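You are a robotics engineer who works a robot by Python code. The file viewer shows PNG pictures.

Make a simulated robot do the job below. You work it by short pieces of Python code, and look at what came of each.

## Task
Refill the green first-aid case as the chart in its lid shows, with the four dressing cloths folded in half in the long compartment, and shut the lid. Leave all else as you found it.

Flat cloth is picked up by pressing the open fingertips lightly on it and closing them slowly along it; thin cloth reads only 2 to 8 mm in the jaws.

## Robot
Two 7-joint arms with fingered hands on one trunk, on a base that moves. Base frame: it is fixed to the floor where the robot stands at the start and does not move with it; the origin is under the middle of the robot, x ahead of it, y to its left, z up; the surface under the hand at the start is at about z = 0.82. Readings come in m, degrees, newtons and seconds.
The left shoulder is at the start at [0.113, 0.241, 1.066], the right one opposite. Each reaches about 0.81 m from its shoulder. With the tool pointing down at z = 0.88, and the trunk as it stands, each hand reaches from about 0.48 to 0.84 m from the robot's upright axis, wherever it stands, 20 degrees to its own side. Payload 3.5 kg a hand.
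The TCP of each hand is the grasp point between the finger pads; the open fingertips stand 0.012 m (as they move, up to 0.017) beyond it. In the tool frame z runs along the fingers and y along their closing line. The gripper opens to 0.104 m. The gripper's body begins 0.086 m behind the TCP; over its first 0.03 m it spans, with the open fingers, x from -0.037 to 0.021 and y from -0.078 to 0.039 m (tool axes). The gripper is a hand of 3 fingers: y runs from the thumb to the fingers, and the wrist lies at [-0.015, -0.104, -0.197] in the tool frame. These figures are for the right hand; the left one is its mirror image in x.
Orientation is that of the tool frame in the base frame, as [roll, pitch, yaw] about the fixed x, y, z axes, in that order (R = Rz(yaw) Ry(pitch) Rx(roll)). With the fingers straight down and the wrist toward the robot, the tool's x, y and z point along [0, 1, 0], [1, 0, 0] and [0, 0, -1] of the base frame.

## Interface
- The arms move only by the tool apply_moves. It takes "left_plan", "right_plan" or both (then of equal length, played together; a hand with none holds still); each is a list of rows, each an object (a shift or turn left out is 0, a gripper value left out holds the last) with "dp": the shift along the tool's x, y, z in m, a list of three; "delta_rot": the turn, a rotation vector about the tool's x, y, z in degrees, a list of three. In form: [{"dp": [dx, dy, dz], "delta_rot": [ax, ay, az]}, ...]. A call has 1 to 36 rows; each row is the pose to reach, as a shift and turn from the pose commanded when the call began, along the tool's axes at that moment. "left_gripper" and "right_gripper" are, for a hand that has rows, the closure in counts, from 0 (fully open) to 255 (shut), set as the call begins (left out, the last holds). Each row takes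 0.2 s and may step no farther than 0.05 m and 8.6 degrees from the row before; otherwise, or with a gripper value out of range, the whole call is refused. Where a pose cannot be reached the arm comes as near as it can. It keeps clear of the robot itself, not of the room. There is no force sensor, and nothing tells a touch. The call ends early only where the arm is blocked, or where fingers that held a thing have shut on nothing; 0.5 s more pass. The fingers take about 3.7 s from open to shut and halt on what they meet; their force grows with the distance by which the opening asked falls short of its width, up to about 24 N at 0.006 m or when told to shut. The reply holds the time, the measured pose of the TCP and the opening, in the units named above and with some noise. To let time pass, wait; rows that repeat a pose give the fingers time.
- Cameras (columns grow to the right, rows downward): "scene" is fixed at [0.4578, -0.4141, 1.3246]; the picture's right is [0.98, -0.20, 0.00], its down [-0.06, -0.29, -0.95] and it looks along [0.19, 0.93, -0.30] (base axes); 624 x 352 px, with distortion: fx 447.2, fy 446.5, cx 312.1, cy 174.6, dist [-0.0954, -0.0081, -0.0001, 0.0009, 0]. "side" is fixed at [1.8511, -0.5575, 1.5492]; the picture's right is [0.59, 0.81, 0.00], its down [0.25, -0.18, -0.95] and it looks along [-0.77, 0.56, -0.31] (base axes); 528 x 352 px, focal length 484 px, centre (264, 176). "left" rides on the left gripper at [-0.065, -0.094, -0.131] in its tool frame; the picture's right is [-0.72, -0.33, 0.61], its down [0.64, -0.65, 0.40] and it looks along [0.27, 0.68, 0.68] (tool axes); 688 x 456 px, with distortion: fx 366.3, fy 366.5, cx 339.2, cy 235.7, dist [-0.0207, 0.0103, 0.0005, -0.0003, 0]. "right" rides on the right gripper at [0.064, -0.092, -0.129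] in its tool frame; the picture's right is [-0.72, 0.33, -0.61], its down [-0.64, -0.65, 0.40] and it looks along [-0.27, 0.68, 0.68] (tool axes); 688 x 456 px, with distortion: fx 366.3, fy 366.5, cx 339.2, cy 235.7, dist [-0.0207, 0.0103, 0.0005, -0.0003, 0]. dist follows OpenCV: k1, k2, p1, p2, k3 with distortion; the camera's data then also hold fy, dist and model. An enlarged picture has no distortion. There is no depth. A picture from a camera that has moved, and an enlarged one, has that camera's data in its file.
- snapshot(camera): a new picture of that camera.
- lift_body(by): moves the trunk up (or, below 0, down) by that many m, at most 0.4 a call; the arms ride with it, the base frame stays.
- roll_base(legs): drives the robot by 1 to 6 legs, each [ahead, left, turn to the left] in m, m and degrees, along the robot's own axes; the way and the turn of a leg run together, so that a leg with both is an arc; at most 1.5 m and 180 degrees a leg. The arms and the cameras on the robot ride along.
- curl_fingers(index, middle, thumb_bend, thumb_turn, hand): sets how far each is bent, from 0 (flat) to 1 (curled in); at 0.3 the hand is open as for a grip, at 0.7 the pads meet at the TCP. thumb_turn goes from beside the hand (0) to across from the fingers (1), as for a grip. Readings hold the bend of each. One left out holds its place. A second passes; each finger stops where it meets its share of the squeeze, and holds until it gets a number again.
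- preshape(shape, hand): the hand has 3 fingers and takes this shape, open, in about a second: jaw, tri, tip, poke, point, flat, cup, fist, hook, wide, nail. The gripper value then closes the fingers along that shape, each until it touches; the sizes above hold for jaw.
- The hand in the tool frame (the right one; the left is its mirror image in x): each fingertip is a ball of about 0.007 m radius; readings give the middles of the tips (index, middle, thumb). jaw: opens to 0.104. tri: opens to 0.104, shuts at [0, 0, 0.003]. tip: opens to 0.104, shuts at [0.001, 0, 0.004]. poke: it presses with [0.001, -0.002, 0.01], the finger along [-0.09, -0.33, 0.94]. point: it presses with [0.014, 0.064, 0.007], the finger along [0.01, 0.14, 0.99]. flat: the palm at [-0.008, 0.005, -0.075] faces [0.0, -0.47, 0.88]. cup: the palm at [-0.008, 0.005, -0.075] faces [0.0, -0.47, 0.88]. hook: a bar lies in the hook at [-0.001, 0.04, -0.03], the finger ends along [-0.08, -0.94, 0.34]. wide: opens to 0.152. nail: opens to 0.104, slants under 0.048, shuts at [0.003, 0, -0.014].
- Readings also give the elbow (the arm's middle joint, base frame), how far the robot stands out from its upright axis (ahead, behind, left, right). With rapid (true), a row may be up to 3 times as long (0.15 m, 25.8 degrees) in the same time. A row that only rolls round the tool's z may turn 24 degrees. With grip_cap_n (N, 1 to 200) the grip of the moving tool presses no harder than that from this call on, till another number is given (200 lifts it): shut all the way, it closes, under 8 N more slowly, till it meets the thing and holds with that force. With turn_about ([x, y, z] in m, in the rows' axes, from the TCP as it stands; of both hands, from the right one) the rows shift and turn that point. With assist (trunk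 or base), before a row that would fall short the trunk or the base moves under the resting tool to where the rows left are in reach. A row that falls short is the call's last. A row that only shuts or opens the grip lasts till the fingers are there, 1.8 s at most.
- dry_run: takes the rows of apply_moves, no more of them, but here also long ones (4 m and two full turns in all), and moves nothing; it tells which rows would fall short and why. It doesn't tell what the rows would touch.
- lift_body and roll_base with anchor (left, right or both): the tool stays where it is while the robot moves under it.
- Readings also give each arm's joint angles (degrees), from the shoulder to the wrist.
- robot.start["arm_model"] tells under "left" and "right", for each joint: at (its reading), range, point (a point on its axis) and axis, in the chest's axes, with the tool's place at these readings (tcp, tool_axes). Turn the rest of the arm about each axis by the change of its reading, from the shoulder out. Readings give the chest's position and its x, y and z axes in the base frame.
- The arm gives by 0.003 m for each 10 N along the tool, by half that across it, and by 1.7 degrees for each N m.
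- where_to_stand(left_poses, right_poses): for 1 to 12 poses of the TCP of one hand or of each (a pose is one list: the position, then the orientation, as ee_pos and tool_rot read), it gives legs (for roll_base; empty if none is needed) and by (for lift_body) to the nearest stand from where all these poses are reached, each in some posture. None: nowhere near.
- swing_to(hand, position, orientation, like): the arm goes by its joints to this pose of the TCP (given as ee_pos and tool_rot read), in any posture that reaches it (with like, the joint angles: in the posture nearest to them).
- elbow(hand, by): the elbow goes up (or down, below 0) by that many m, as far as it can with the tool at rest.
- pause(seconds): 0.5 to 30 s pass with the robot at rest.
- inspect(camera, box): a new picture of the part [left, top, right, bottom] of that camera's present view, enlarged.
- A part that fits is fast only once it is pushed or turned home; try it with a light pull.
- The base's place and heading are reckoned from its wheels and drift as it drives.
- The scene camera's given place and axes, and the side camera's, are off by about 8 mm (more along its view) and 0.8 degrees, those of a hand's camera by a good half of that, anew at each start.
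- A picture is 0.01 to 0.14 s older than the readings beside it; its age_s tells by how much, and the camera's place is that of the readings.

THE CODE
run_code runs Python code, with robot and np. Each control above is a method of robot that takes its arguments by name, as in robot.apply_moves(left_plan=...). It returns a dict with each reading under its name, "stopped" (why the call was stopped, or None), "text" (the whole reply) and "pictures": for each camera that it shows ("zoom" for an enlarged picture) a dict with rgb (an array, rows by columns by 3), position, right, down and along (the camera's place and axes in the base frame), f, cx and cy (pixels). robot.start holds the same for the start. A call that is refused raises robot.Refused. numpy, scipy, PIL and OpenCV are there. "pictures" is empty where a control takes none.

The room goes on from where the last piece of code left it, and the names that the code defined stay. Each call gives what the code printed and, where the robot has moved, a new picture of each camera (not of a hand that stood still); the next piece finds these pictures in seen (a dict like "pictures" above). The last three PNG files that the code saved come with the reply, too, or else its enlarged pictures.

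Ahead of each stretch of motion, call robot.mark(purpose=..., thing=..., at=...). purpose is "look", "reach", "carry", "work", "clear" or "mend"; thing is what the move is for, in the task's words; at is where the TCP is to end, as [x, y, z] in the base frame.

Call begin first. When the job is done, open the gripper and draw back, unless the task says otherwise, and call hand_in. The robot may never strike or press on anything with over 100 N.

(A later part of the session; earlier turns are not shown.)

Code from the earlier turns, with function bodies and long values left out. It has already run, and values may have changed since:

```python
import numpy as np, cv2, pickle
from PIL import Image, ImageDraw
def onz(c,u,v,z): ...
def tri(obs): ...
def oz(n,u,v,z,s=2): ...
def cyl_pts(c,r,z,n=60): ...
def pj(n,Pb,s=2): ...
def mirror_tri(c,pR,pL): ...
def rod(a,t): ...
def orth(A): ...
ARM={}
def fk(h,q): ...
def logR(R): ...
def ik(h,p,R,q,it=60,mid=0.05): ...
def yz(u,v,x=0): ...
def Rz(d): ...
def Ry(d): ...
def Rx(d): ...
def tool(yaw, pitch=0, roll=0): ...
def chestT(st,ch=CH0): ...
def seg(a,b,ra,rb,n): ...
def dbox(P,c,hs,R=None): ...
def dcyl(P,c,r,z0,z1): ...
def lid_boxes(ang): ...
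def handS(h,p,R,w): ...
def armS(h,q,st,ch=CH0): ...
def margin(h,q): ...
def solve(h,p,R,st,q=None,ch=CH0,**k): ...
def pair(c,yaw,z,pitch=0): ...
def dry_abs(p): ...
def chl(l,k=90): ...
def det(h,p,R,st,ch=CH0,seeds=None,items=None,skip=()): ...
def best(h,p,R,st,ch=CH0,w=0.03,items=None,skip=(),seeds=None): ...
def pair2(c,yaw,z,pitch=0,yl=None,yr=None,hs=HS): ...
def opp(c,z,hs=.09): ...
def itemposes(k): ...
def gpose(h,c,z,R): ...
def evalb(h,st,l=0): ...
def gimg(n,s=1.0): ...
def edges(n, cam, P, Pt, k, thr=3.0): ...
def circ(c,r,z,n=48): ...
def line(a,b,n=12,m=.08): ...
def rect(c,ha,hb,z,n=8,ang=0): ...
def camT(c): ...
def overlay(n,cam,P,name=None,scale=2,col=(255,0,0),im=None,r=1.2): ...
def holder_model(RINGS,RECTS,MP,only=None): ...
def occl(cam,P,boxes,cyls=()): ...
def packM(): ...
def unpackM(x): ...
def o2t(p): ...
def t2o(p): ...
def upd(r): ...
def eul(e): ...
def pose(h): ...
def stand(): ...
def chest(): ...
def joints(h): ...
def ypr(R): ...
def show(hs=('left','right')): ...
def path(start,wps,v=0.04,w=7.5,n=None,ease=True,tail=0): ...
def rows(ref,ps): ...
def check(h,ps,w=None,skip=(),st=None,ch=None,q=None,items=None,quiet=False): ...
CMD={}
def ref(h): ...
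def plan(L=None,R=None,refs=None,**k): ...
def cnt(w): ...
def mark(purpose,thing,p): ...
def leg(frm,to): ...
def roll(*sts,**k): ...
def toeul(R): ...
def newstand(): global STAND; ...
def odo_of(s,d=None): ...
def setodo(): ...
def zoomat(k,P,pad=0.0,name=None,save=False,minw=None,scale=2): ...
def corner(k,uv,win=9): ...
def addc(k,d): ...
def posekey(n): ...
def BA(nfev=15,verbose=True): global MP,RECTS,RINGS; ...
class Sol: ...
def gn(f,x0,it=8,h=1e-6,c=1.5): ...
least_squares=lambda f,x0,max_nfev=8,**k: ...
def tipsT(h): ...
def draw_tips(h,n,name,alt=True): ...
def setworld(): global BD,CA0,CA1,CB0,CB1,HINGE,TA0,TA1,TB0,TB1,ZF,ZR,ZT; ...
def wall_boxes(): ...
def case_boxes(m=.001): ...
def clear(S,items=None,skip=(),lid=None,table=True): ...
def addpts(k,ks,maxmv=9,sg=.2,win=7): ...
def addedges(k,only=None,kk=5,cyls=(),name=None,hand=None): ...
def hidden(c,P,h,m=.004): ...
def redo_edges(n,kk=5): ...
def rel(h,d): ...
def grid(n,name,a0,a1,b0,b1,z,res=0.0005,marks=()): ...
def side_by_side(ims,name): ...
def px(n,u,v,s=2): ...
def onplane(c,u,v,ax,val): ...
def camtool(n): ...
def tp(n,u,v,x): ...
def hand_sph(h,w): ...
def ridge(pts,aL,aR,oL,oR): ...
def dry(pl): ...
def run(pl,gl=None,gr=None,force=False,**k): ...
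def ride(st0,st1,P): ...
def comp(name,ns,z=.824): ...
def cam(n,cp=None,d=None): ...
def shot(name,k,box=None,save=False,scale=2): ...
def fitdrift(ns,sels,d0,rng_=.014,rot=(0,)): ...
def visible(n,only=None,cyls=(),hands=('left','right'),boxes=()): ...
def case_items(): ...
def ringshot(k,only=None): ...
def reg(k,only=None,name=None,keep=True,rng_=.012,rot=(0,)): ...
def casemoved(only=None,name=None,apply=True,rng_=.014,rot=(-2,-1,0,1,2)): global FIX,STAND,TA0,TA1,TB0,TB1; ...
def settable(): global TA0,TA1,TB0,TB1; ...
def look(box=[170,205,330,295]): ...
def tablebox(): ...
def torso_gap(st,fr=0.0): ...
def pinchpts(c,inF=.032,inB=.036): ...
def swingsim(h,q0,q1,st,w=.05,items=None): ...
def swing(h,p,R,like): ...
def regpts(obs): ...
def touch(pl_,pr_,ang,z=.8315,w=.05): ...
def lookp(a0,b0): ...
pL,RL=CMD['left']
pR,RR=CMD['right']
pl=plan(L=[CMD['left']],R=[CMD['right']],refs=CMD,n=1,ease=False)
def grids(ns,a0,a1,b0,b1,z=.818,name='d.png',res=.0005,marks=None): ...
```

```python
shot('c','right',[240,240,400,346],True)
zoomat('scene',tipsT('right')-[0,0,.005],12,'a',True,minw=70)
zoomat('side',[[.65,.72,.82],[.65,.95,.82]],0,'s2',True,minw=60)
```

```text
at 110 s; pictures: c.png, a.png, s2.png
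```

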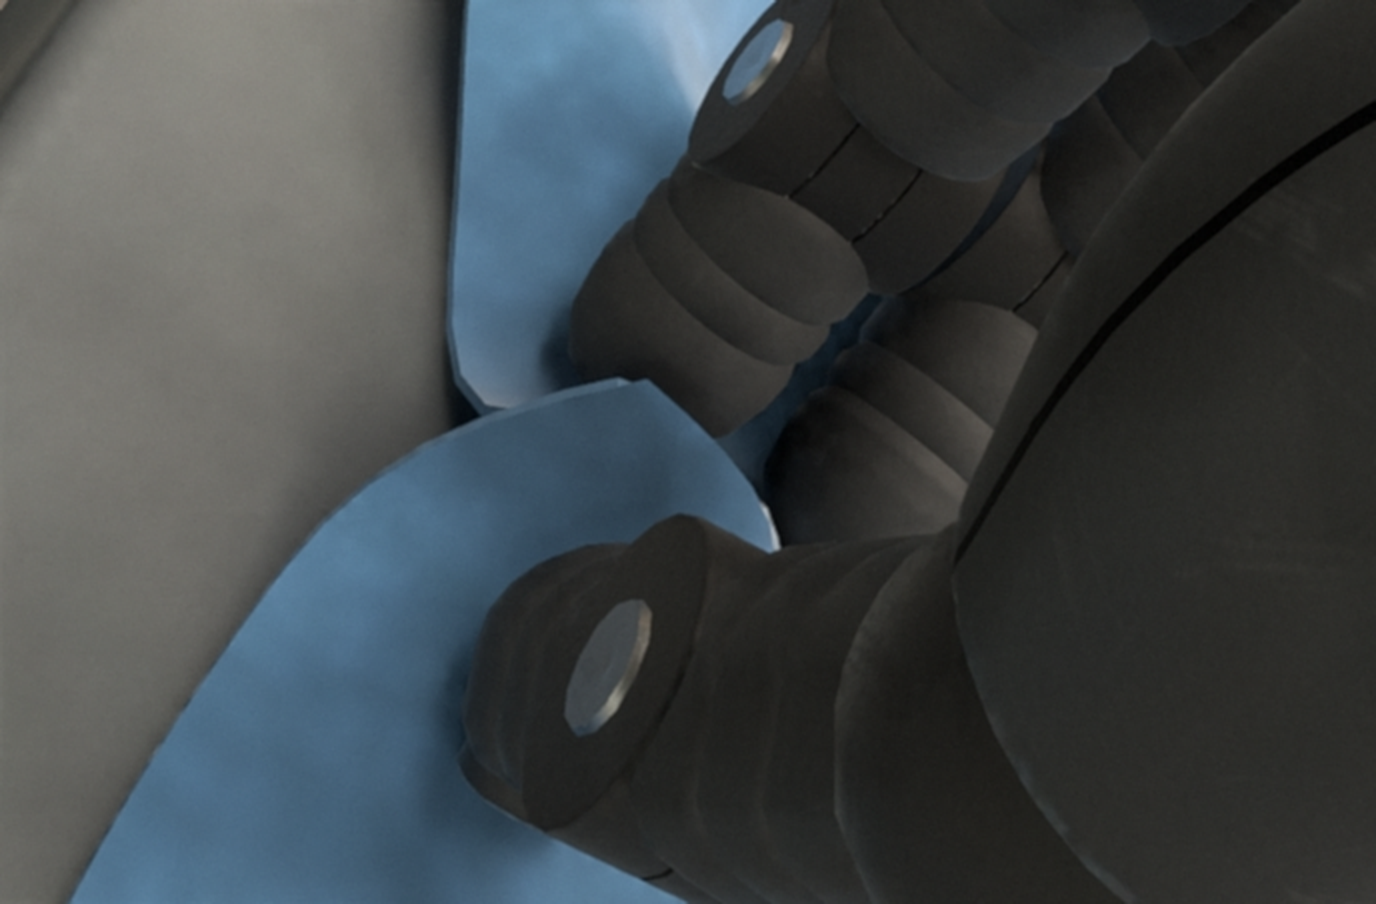

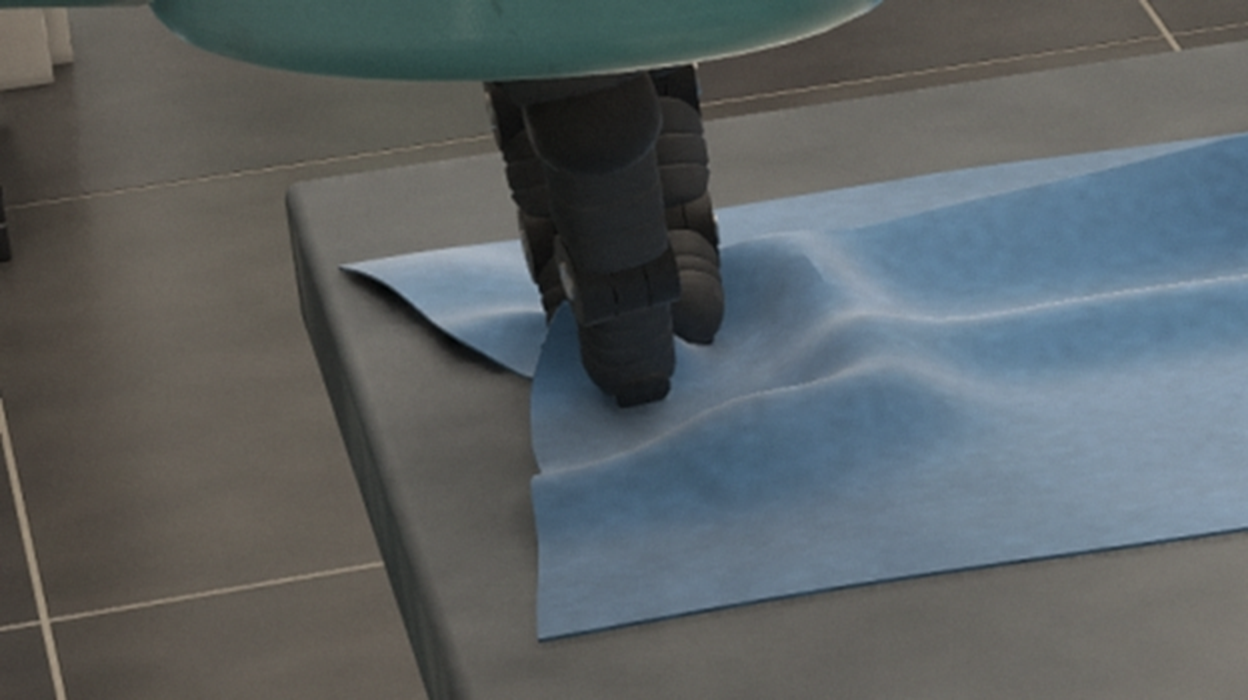

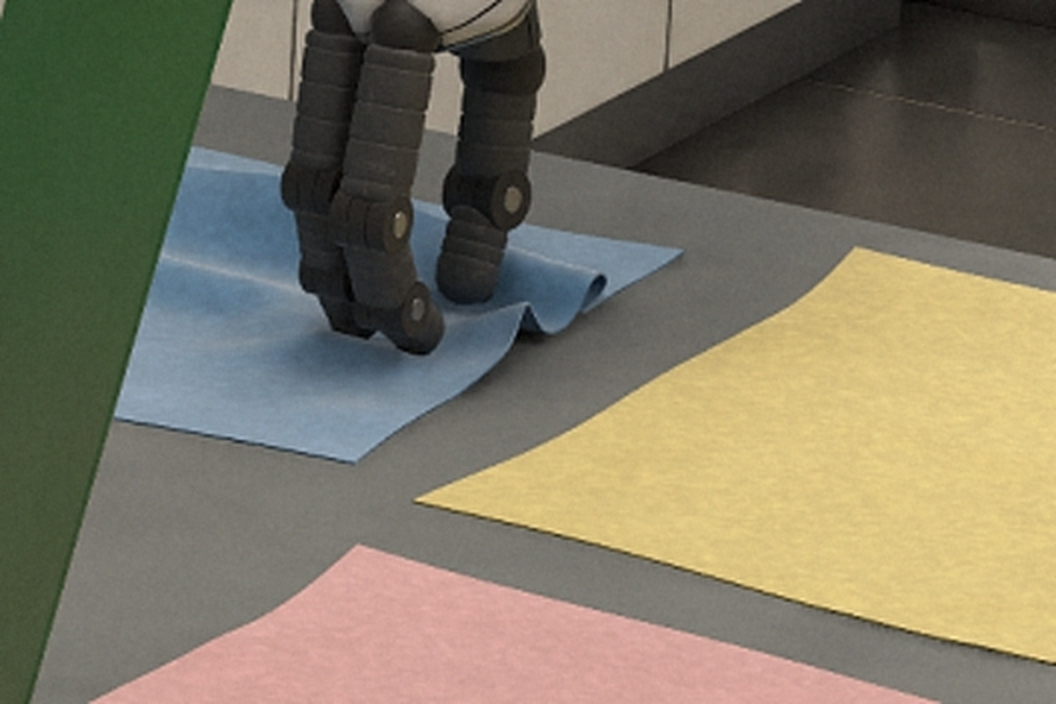

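```python
def tipat(h,side,a,b,w,tilt,ang=0,press=.0015,zc=.8292):
    # pose with the tips on side (+1: toward +b, -1: toward -b) pressing at (a,b); other side raised by tilt
    yaw=(-90 if h=='left' else 90)+ang; thumb=(side>0)==(h=='left')
    R=tool(yaw,tilt if thumb else -tilt); hh=w/2+.0075
    t=np.array([0,-hh,.003]) if thumb else np.array([0,hh,.0038])
    return (np.array([a,b,zc-press])-R@t,R)
print(np.degrees(ARM['left']['lim']) if 'lim' in ARM['left'] else ARM['left'].keys() if hasattr(ARM['left'],'keys') else type(ARM['left']))
for tl in(4,8):
  L=[tipat('left',-1,.614,.775,.104,tl,press=-.008),tipat('left',-1,.614,.775,.104,tl),tipat('left',-1,.614,.725,.104,tl),tipat('left',1,.614,.85,.104,3),tipat('left',1,.614,.81,.104,3)]
  R=[tipat('right',-1,.44,.77,.104,tl,press=-.008),tipat('right',-1,.44,.77,.104,tl),tipat('right',-1,.44,.72,.104,tl),tipat('right',1,.44,.85,.104,3),tipat('right',1,.44,.81,.104,3)]
  pl=plan(L=L,R=R,refs=CMD,v=.015)
  for h in pl: check(h,pl[h][1],w=.104,skip=('table',))
  dry(pl)
```

```text
dict_keys(['q0', 'lo', 'hi', 'p', 'ax', 'tcp', 'R'])
  left: n=11 ikerr=0.0000 margin=(30, 0) hand=(0.313, 'case', 10) arm=(0.4738, 'lid', 10) self=(0.087, 10) qend=[ 88.  48. -76. 108.  88. -56. -14.]
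  right: n=11 ikerr=0.0000 margin=(28, 0) hand=(0.2839, 'case', 10) arm=(0.1249, 'case', 5) self=(0.024, 0) qend=[101.  19. -92. 116.  94. -56. -16.]
  dry: every row is in reach
  left: n=12 ikerr=0.0000 margin=(31, 0) hand=(0.313, 'case', 11) arm=(0.4738, 'lid', 11) self=(0.087, 11) qend=[ 87.  48. -75. 108.  88. -56. -14.]
  right: n=12 ikerr=0.0000 margin=(28, 11) hand=(0.2754, 'case', 5) arm=(0.1176, 'case', 5) self=(0.025, 0) qend=[101.  19. -91. 116.  94. -56. -16.]
  dry: every row is in reach
at 110 s; pictures: scene, side
```

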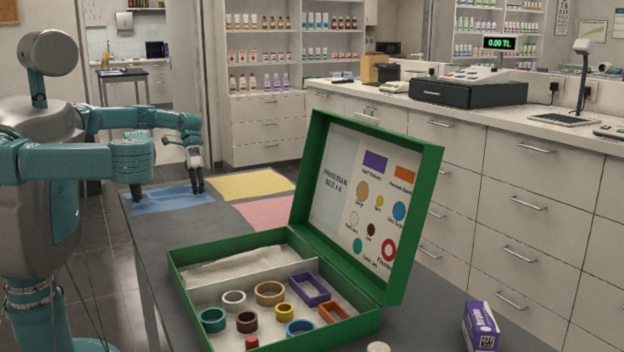

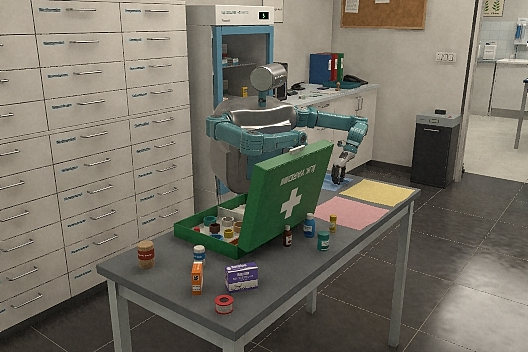

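```python
mark('mend','blue dressing cloth',np.array([.44,.783,.84]))
L=[rel('left',[0,0,.018]),tipat('left',-1,.614,.783,.104,7,press=-.018)]
R=[rel('right',[0,0,.018]),tipat('right',-1,.44,.774,.104,7,press=-.018)]
pl=plan(L=L,R=R,refs=CMD,v=.012,n=8); run(pl,0,0)
pl=plan(L=[tipat('left',-1,.614,.783,.104,7,press=.001)],R=[tipat('right',-1,.44,.774,.104,7,press=.001)],refs=CMD,n=4); run(pl); show()
```

```text
dry: every row is in reach
  left at [0.6138 0.8416 0.8587] [-90.3  -7.    0.2] err mm [-0.2 -0.   0.5] w 0.1012
  right at [0.4399 0.8327 0.8573] [90.   7.3 -0.1] err mm [-0.1  0.  -0.1] w 0.1017
  dry: every row is in reach
  left at [0.614  0.842  0.8399] [-90.3  -6.9   0.2] err mm [0.  0.4 0.7] w 0.1012
  right at [0.4395 0.8327 0.8389] [90.   7.3 -0.1] err mm [-0.5  0.   0.5] w 0.1017
t 113.1 stand [  0.0874   0.8216 -19.6017] chest [0.0925 0.0024 1.0718]
  left [0.614  0.842  0.8399] [-90.3  -6.9   0.2] w 0.1012 q [92.8, 58.6, -78.4, 113.6, 93.4, -64.7, -18.2] tips [[-0.0063, 0.0577, 0.004], [0.0107, 0.0593, 0.0043], [-0.0002, -0.0597, 0.0016]]
  right [0.4395 0.8327 0.8389] [90.   7.3 -0.1] w 0.1017 q [98.2, 10.6, -92.4, 111.7, 90.5, -45.5, -11.9] tips [[0.0064, 0.0583, 0.0034], [-0.0113, 0.0592, 0.0043], [0.0002, -0.0588, 0.0018]]
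at 113 s; pictures: scene, right, left, side
```

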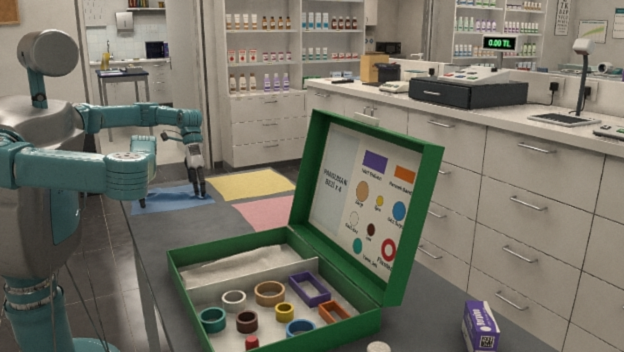

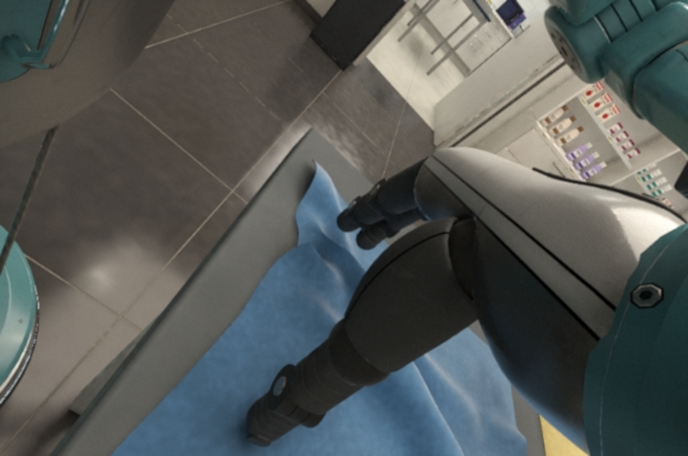

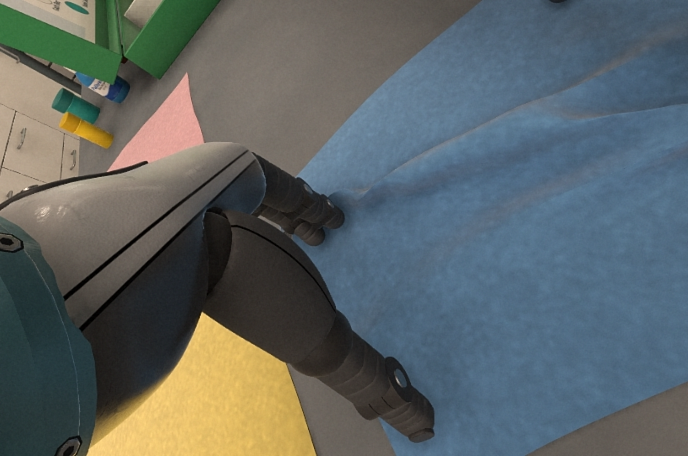

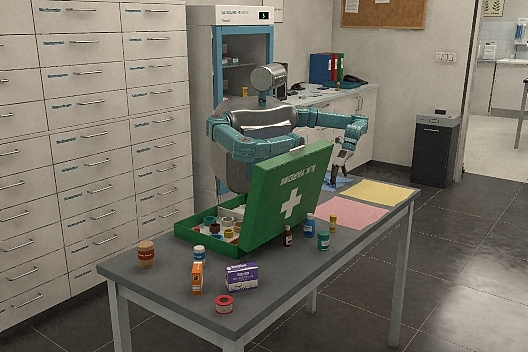

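```python
shot('b','left',None); shot('c','right',None); zoomat('scene',np.r_[tipsT('left'),tipsT('right')]-[0,0,.01],25,'a',True)
zoomat('side',[[.65,.72,.82],[.65,.95,.82]],0,'s2',True,minw=70)
grids('bac',.37,.70,.68,1.0); print(tipsT('left'),tipsT('right'))
```

```text
[[0.6075 0.7853 0.829 ]
 [0.6245 0.7836 0.8285]
 [0.6141 0.9015 0.8455]] [[0.4331 0.891  0.8429]
 [0.4508 0.892  0.8422]
 [0.4393 0.7746 0.8296]]
at 113 s; pictures: a.png, s2.png, d.png
```

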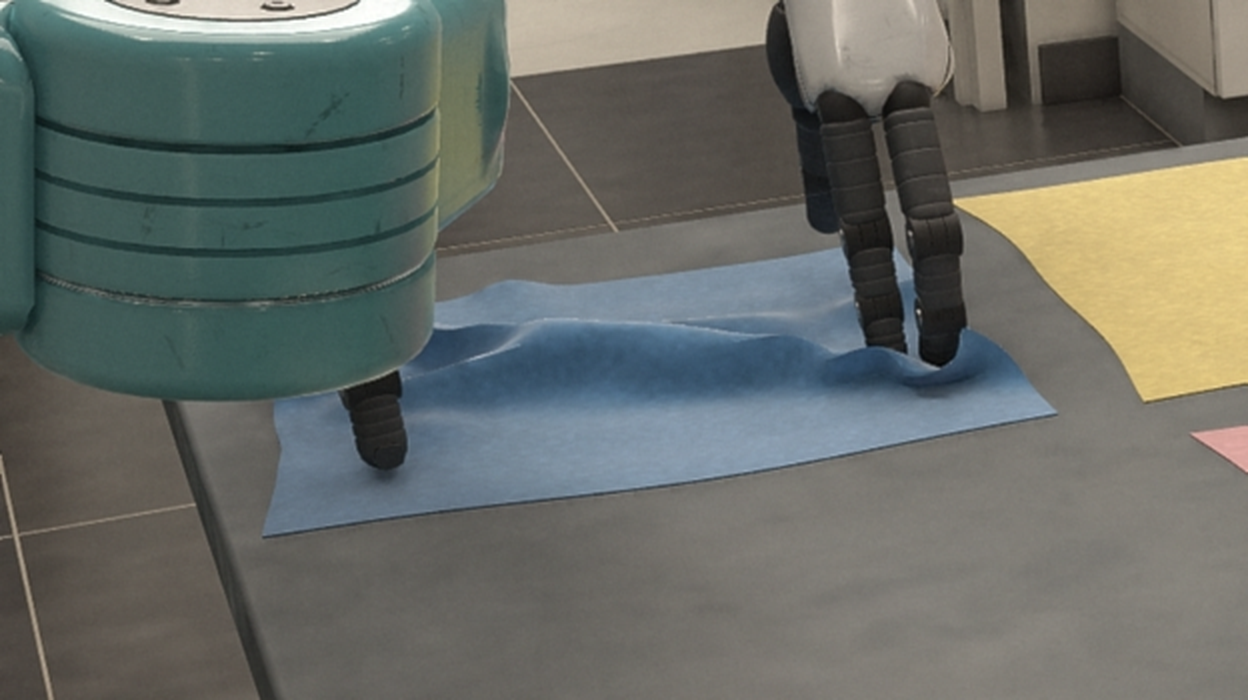

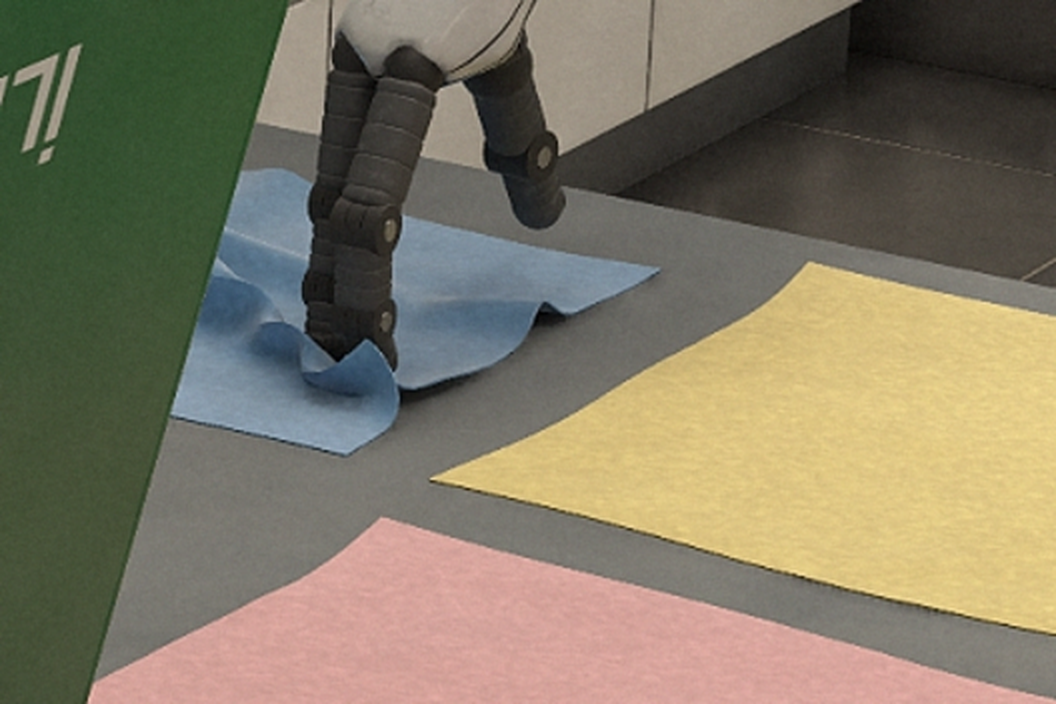

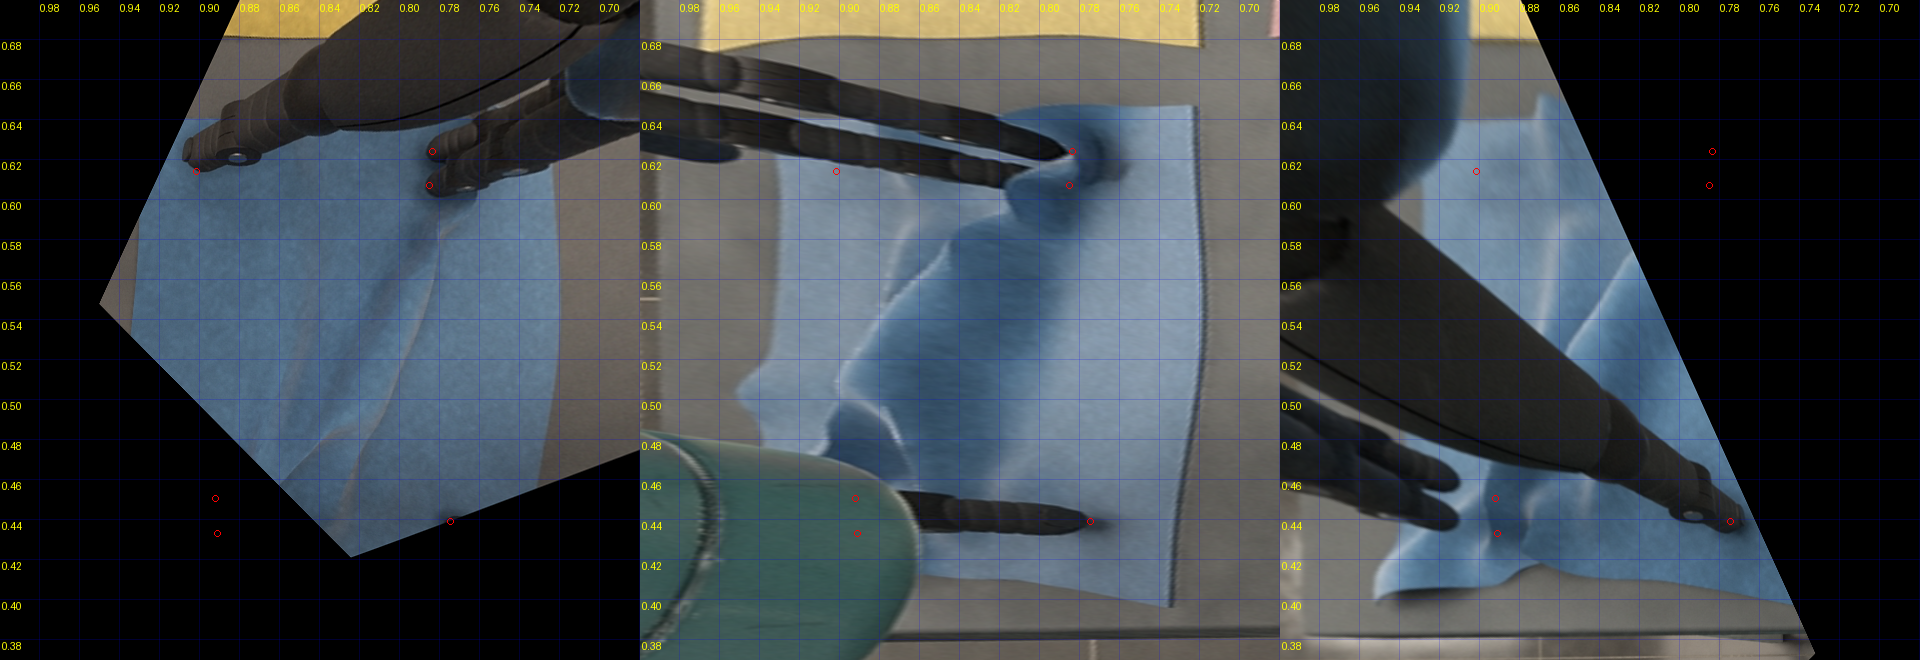

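```python
mark('work','blue dressing cloth',np.array([.614,.885,.836]))
f=lambda b,t=7,p=.0015: tipat('left',-1,.614,b,.104,t,press=p)
pl=plan(L=[f(.783),f(.770)],refs=CMD,v=.006,n=4); run(pl)
pl=plan(L=[f(.822,5)],refs=CMD,v=.010); run(pl); show('left') if False else None
shot('b','left',None); shot('c','right',None); zoomat('scene',np.r_[tipsT('left'),tipsT('right')]-[0,0,.01],25,'a',True)
zoomat('side',[[.65,.72,.82],[.65,.95,.82]],0,'s2',True,minw=70)
grids('bac',.37,.70,.68,1.0); print(tipsT('left'),tipsT('right'))
```

```text
dry: every row is in reach
  left at [0.614  0.8292 0.8392] [-90.3  -6.9   0.2] err mm [-0.   0.6  0.5] w 0.1037
  dry: every row is in reach
  left at [0.6139 0.8807 0.8376] [-90.1  -5.1   0. ] err mm [-0.1 -0.2  0.9] w 0.1012
[[0.6075 0.8219 0.8292]
 [0.6255 0.8236 0.8286]
 [0.6138 0.9403 0.8413]] [[0.433  0.8909 0.8429]
 [0.4507 0.8919 0.8422]
 [0.4392 0.7746 0.8296]]
at 116 s; pictures: scene, left, side, a.png, s2.png, d.png
```

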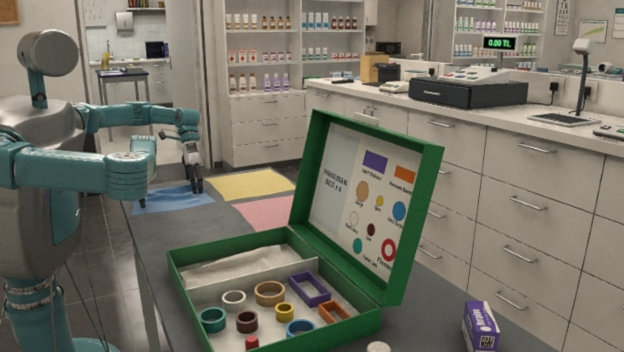

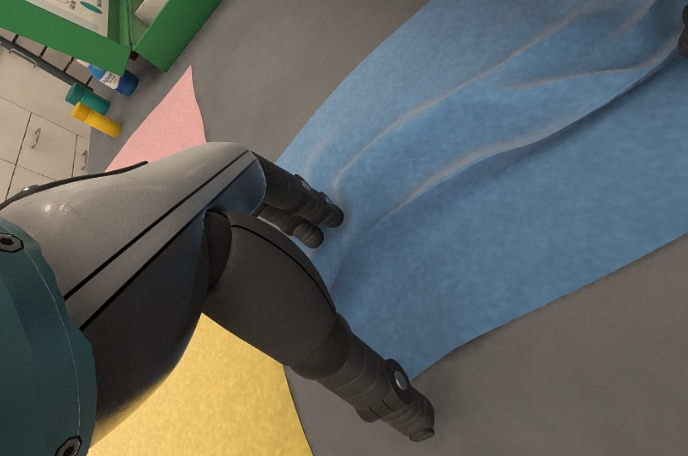

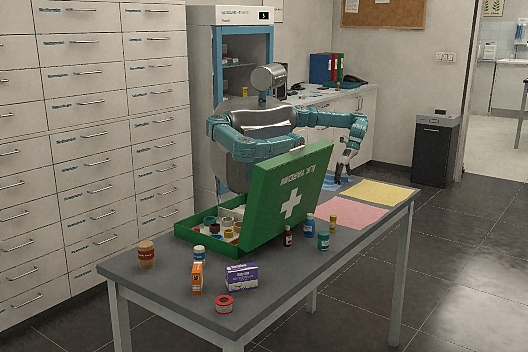

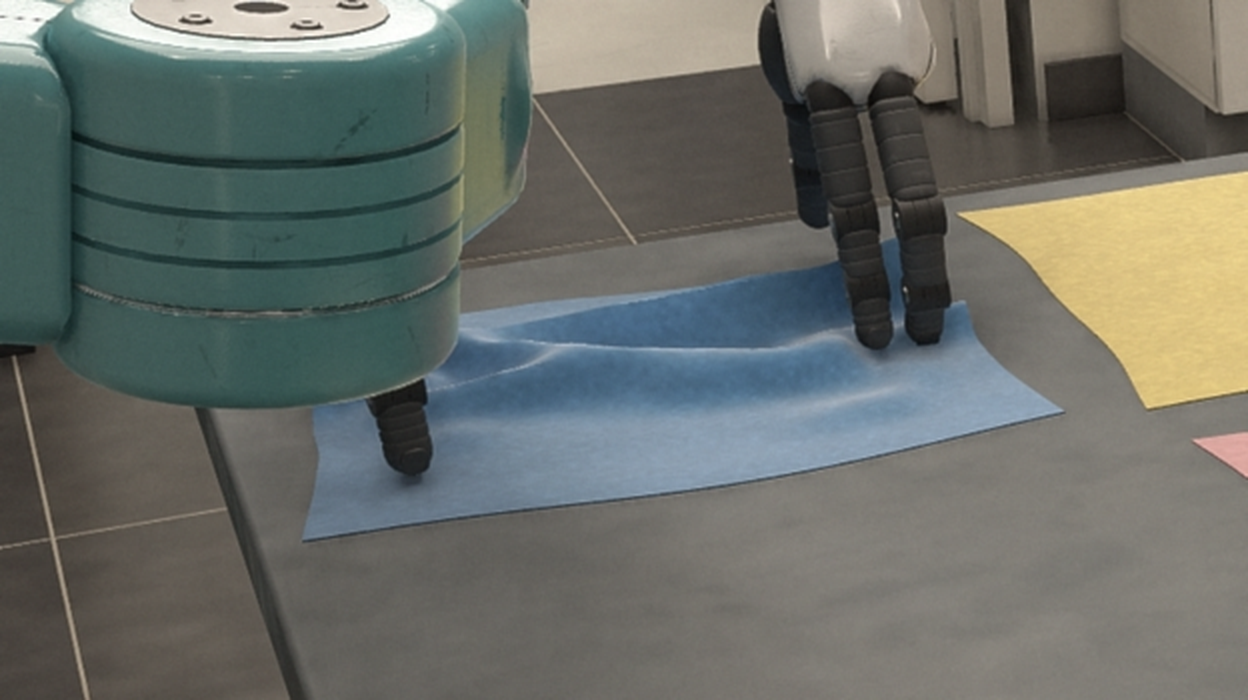

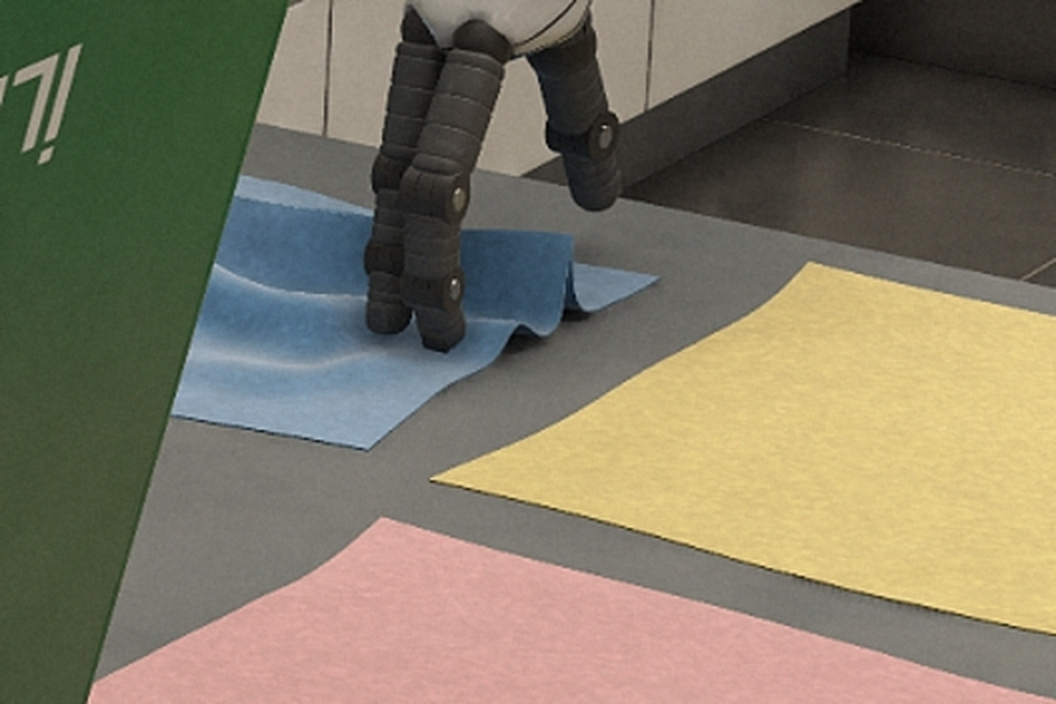

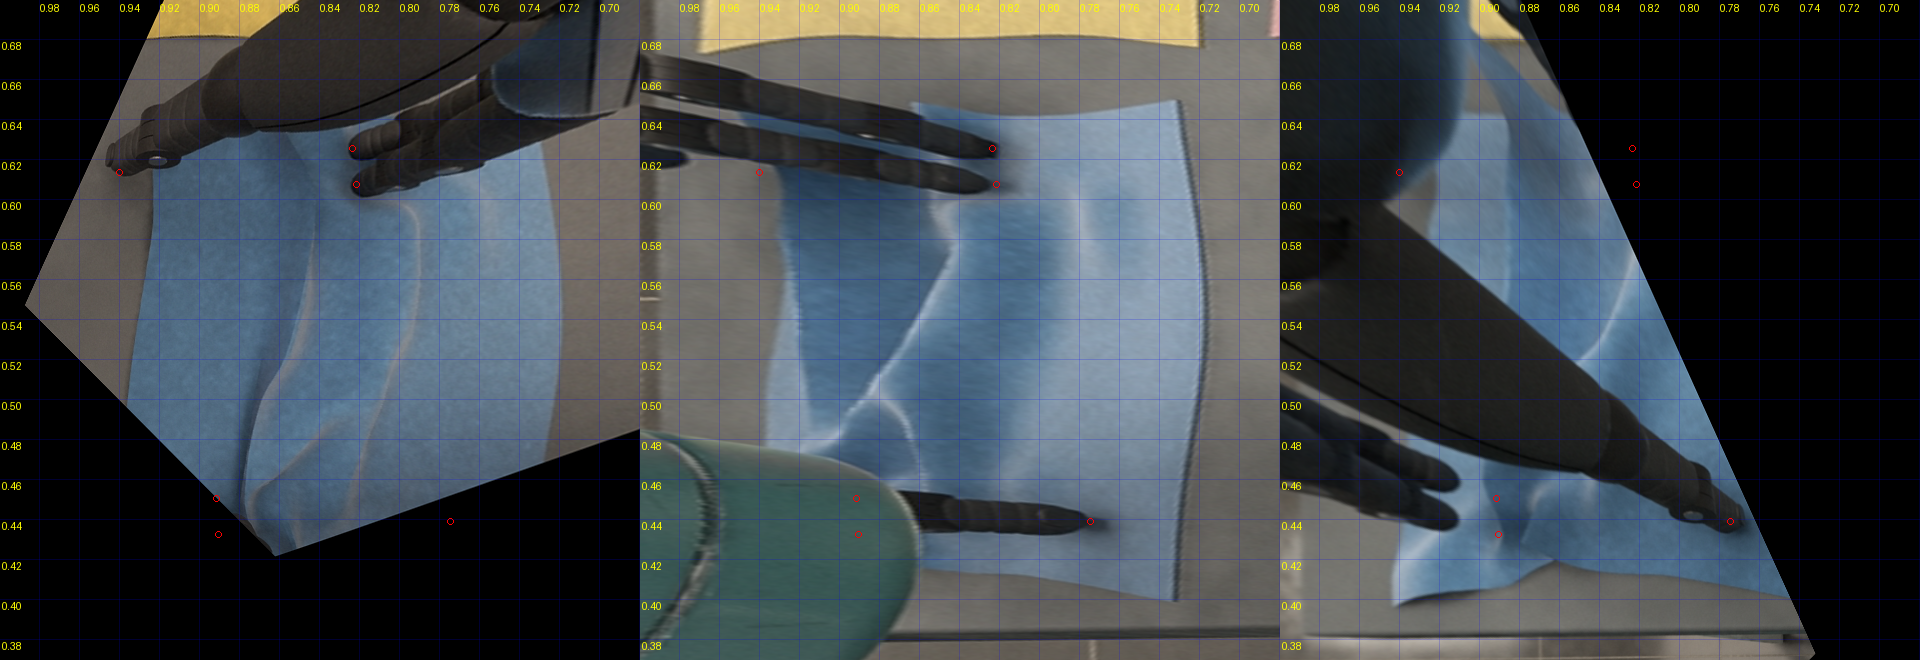

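```python
shot('c2','right',[470,330,590,409],True)
shot('b2','left',[230,180,400,293],True)
```

```text
at 116 s; pictures: c2.png, b2.png
```

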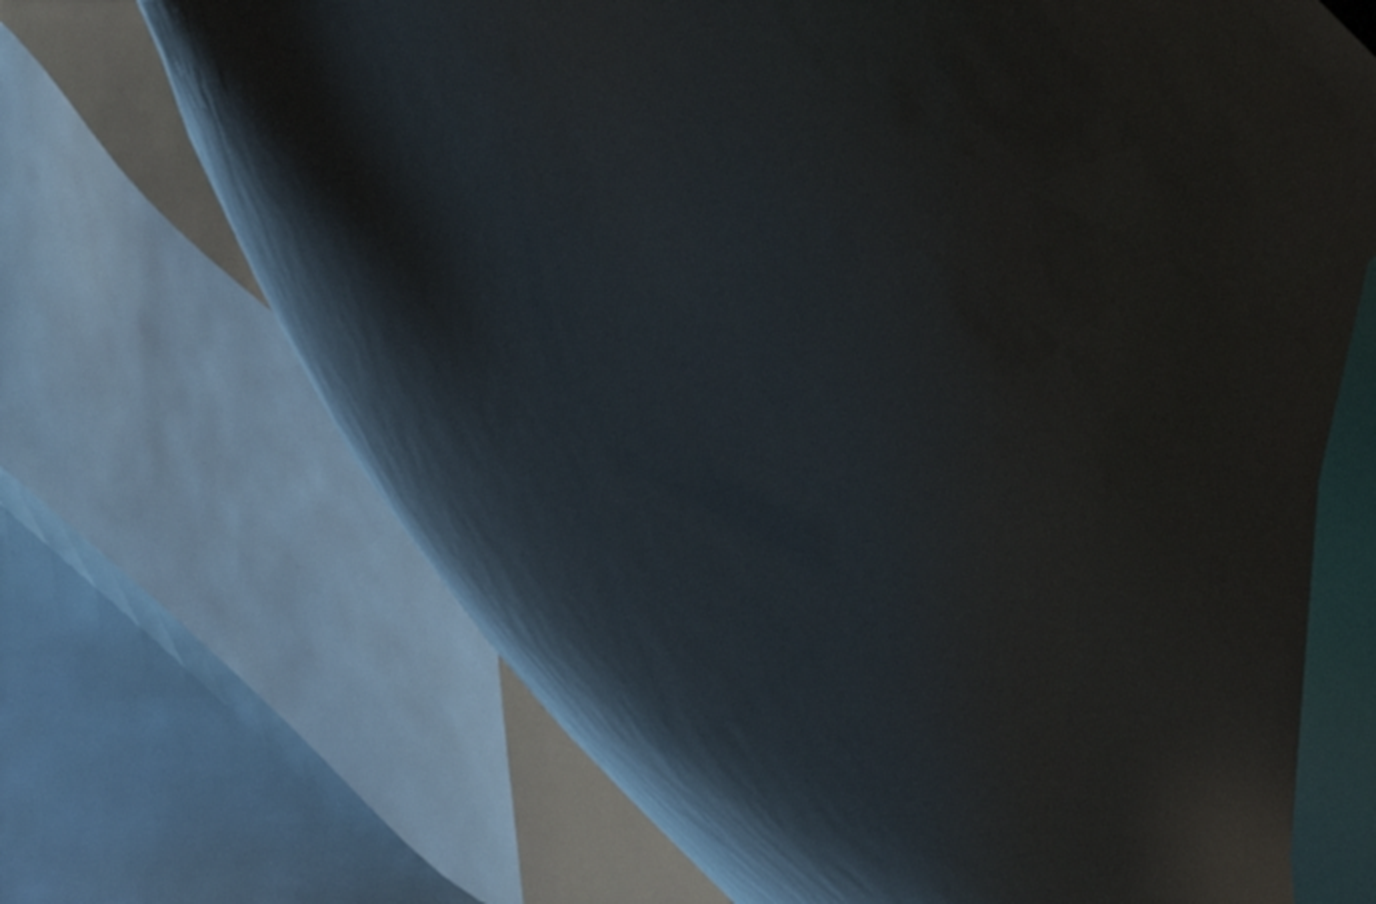

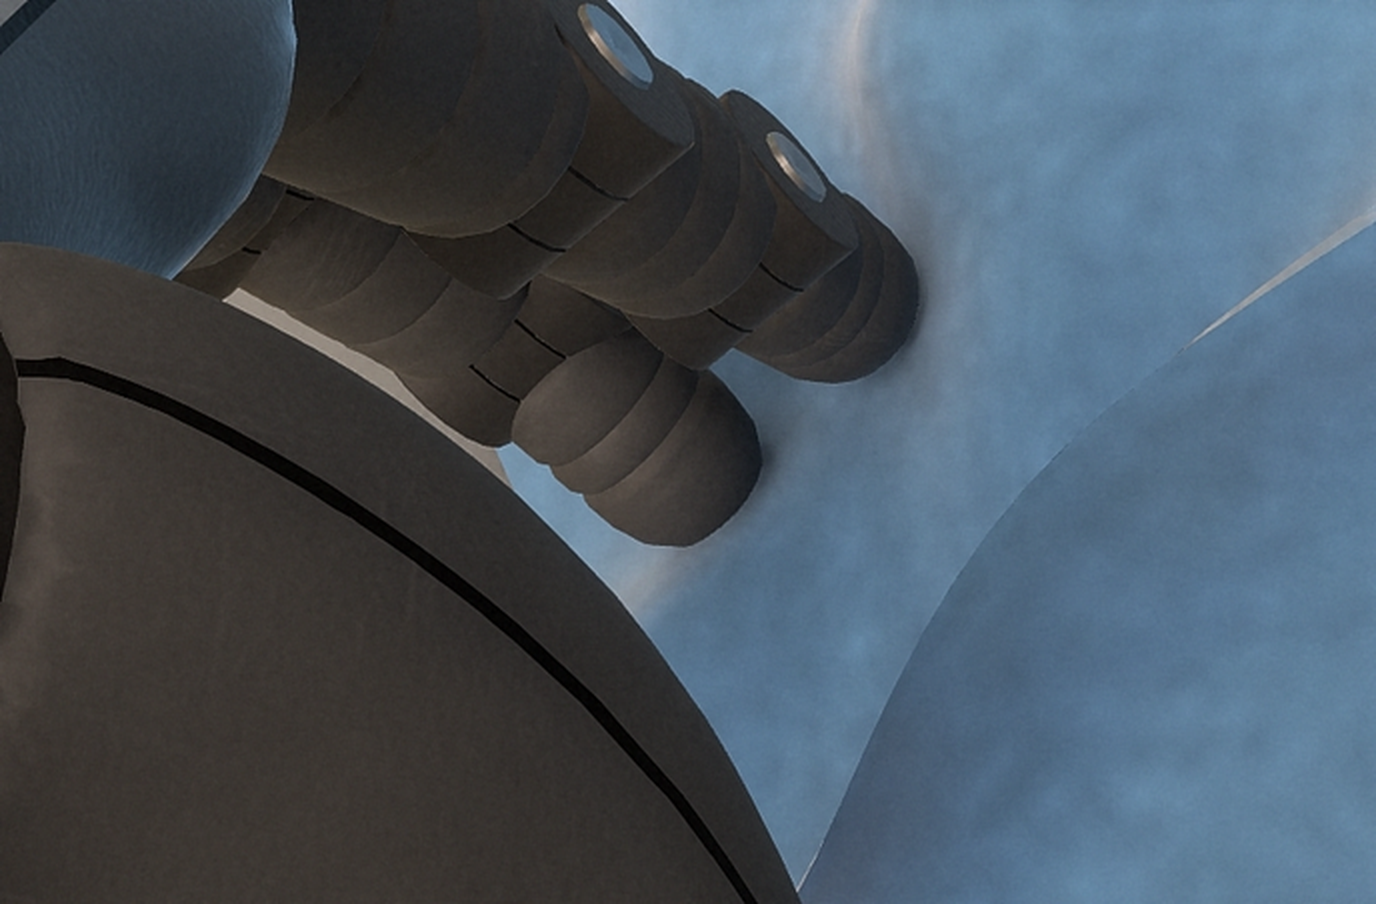

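```python
print('right corner',tri([px('s2',368,449),px('a',1063,412)]), onz(*px('s2',368,449),.819))
print('left corner',onz(*px('s2',657,278),.819))
print('small apex',tri([px('s2',520,324),px('a',962,301)]))
for nm,(u,v) in dict(apex=(571,234),lfoot=(582,312),rfoot=(545,335),small=(520,324)).items():
    print(nm,[onplane(*px('s2',u,v),0,a).round(4) for a in(.64,.645)])
print(onplane(*px('a',893,240),0,.64))
```

```text
right corner (array([0.6504, 0.7338, 0.8168]), [0.0001, 0.0001]) [0.6533 0.7282 0.819 ]
left corner [0.6467 0.9215 0.819 ]
small apex (array([0.6427, 0.8394, 0.8258]), [0.0006, 0.0006])
apex [array([0.64  , 0.8744, 0.8443]), array([0.645 , 0.8646, 0.8479])]
lfoot [array([0.64  , 0.8851, 0.8162]), array([0.645 , 0.8752, 0.8199])]
rfoot [array([0.64  , 0.8613, 0.8151]), array([0.645 , 0.8516, 0.8188])]
small [array([0.64  , 0.8444, 0.8232]), array([0.645 , 0.8348, 0.8269])]
[0.64   0.9363 0.8218]
at 116 s; pictures: none, as the robot has not moved
```

```python
mark('mend','blue dressing cloth',np.array([.44,.78,.84]))
f=lambda b,t=12,p=.002: tipat('left',-1,.614,b,.104,t,press=p)
g=lambda b,t=10,p=.002: tipat('right',-1,.44,b,.104,t,press=p)
pl=plan(L=[f(.820,7,-.008),f(.785,12,-.012),f(.771,12,-.005),f(.770)],R=[g(.773,10)],refs=CMD,v=.012)
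check('left',pl['left'][1],w=.104,skip=('table',)); run(pl)
pl=plan(L=[f(.706)],R=[g(.723)],refs=CMD,v=.012)
for h in pl: check(h,pl[h][1],w=.104,skip=('table',))
run(pl)
shot('b','left',None); shot('c','right',None); zoomat('scene',np.r_[tipsT('left'),tipsT('right')]-[0,0,.01],25,'a',True)
grids('bac',.37,.70,.64,.98); print(tipsT('left'),tipsT('right'))
```

```text
left: n=8 ikerr=0.0000 margin=(28, 0) hand=(0.3849, 'case', 7) arm=(0.4983, 'lid', 7) self=(0.093, 5) qend=[ 94.  53. -78. 111.  91. -71. -13.]
  dry: every row is in reach
  left at [0.6136 0.8271 0.8445] [-90.1 -12.    0.2] err mm [-0.4 -0.3  1.2] w 0.1014
  right at [0.4391 0.8311 0.8402] [90.   9.9 -0.2] err mm [-0.9  0.  -0.3] w 0.1017
  left: n=7 ikerr=0.0000 margin=(33, 0) hand=(0.3209, 'case', 6) arm=(0.4368, 'lid', 6) self=(0.079, 6) qend=[ 96.  41. -80. 104.  88. -71.  -8.]
  right: n=7 ikerr=0.0000 margin=(28, 5) hand=(0.2628, 'case', 6) arm=(0.1118, 'case', 6) self=(0.039, 0) qend=[ 94.  22. -89. 116.  95. -47. -22.]
  dry: every row is in reach
  left at [0.6134 0.7638 0.8449] [-90.1 -11.9   0.2] err mm [-0.6  0.4  1.6] w 0.1019
  right at [0.4392 0.7815 0.8407] [90.  10.2  0.1] err mm [-0.8  0.5  0.2] w 0.1017
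[[0.607  0.7065 0.8296]
 [0.6248 0.7065 0.8284]
 [0.6133 0.8226 0.8556]] [[0.4328 0.8395 0.8477]
 [0.4505 0.8406 0.8469]
 [0.439  0.724  0.8285]]
at 120 s; pictures: scene, right, left, side, a.png
```

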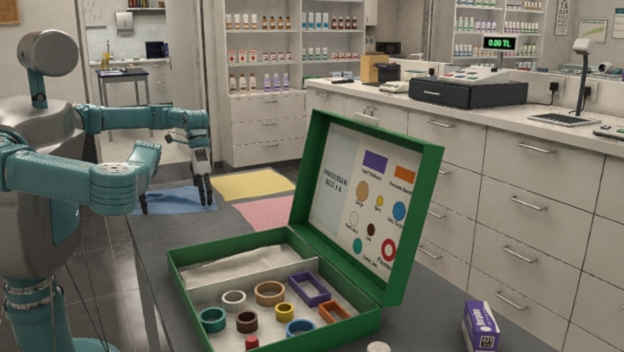

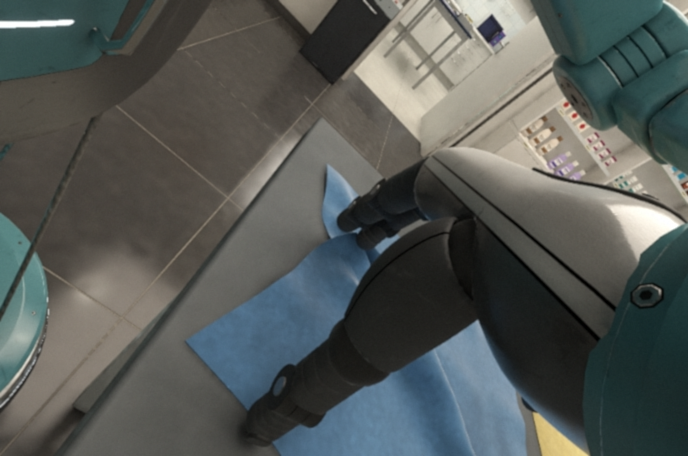

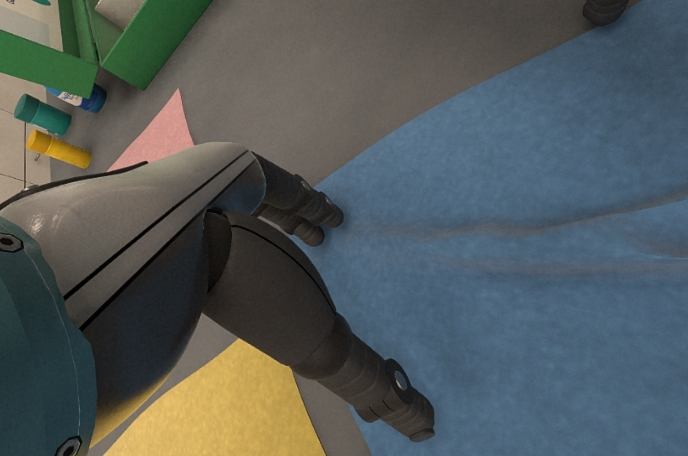

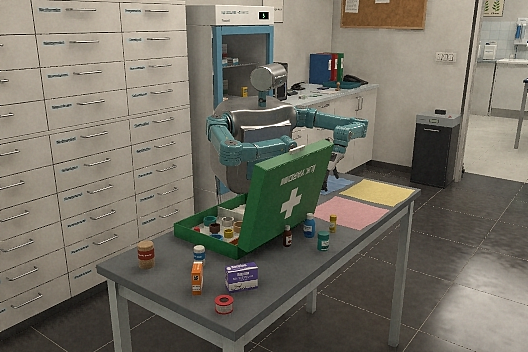

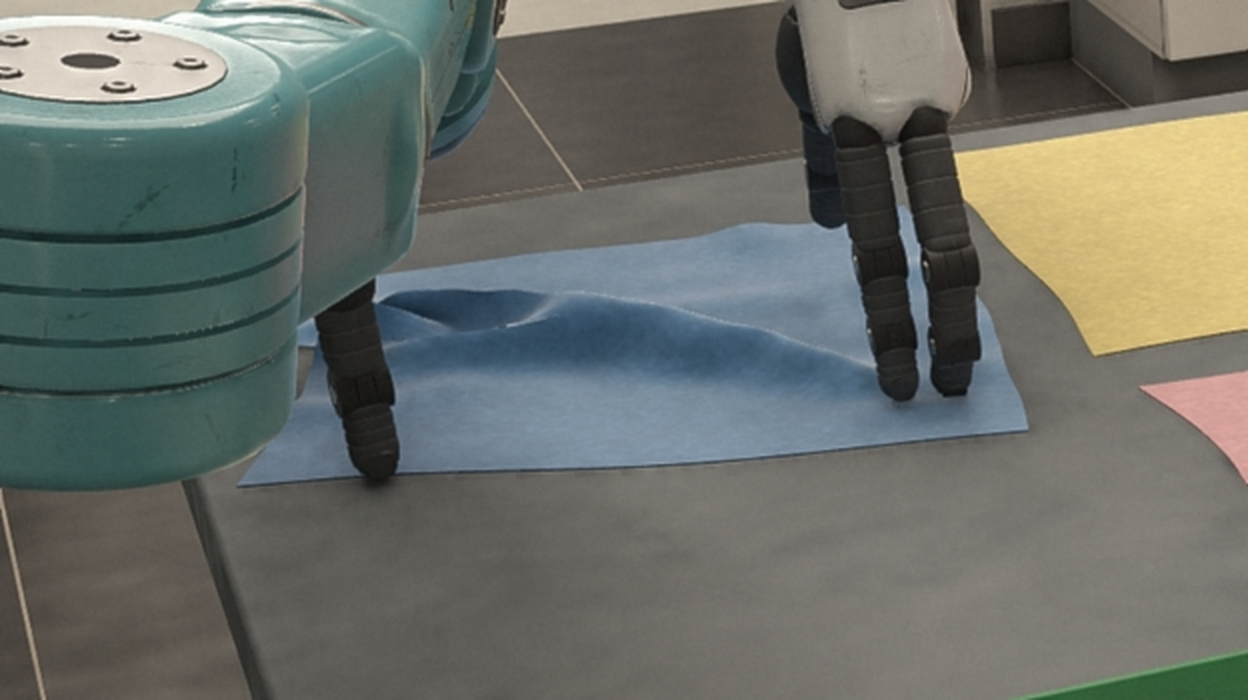

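```python
shot('c2','right',[170,130,470,329],True)
grids('bac',.37,.70,.64,.98,name='e.png')
```

```text
at 120 s; pictures: c2.png
```

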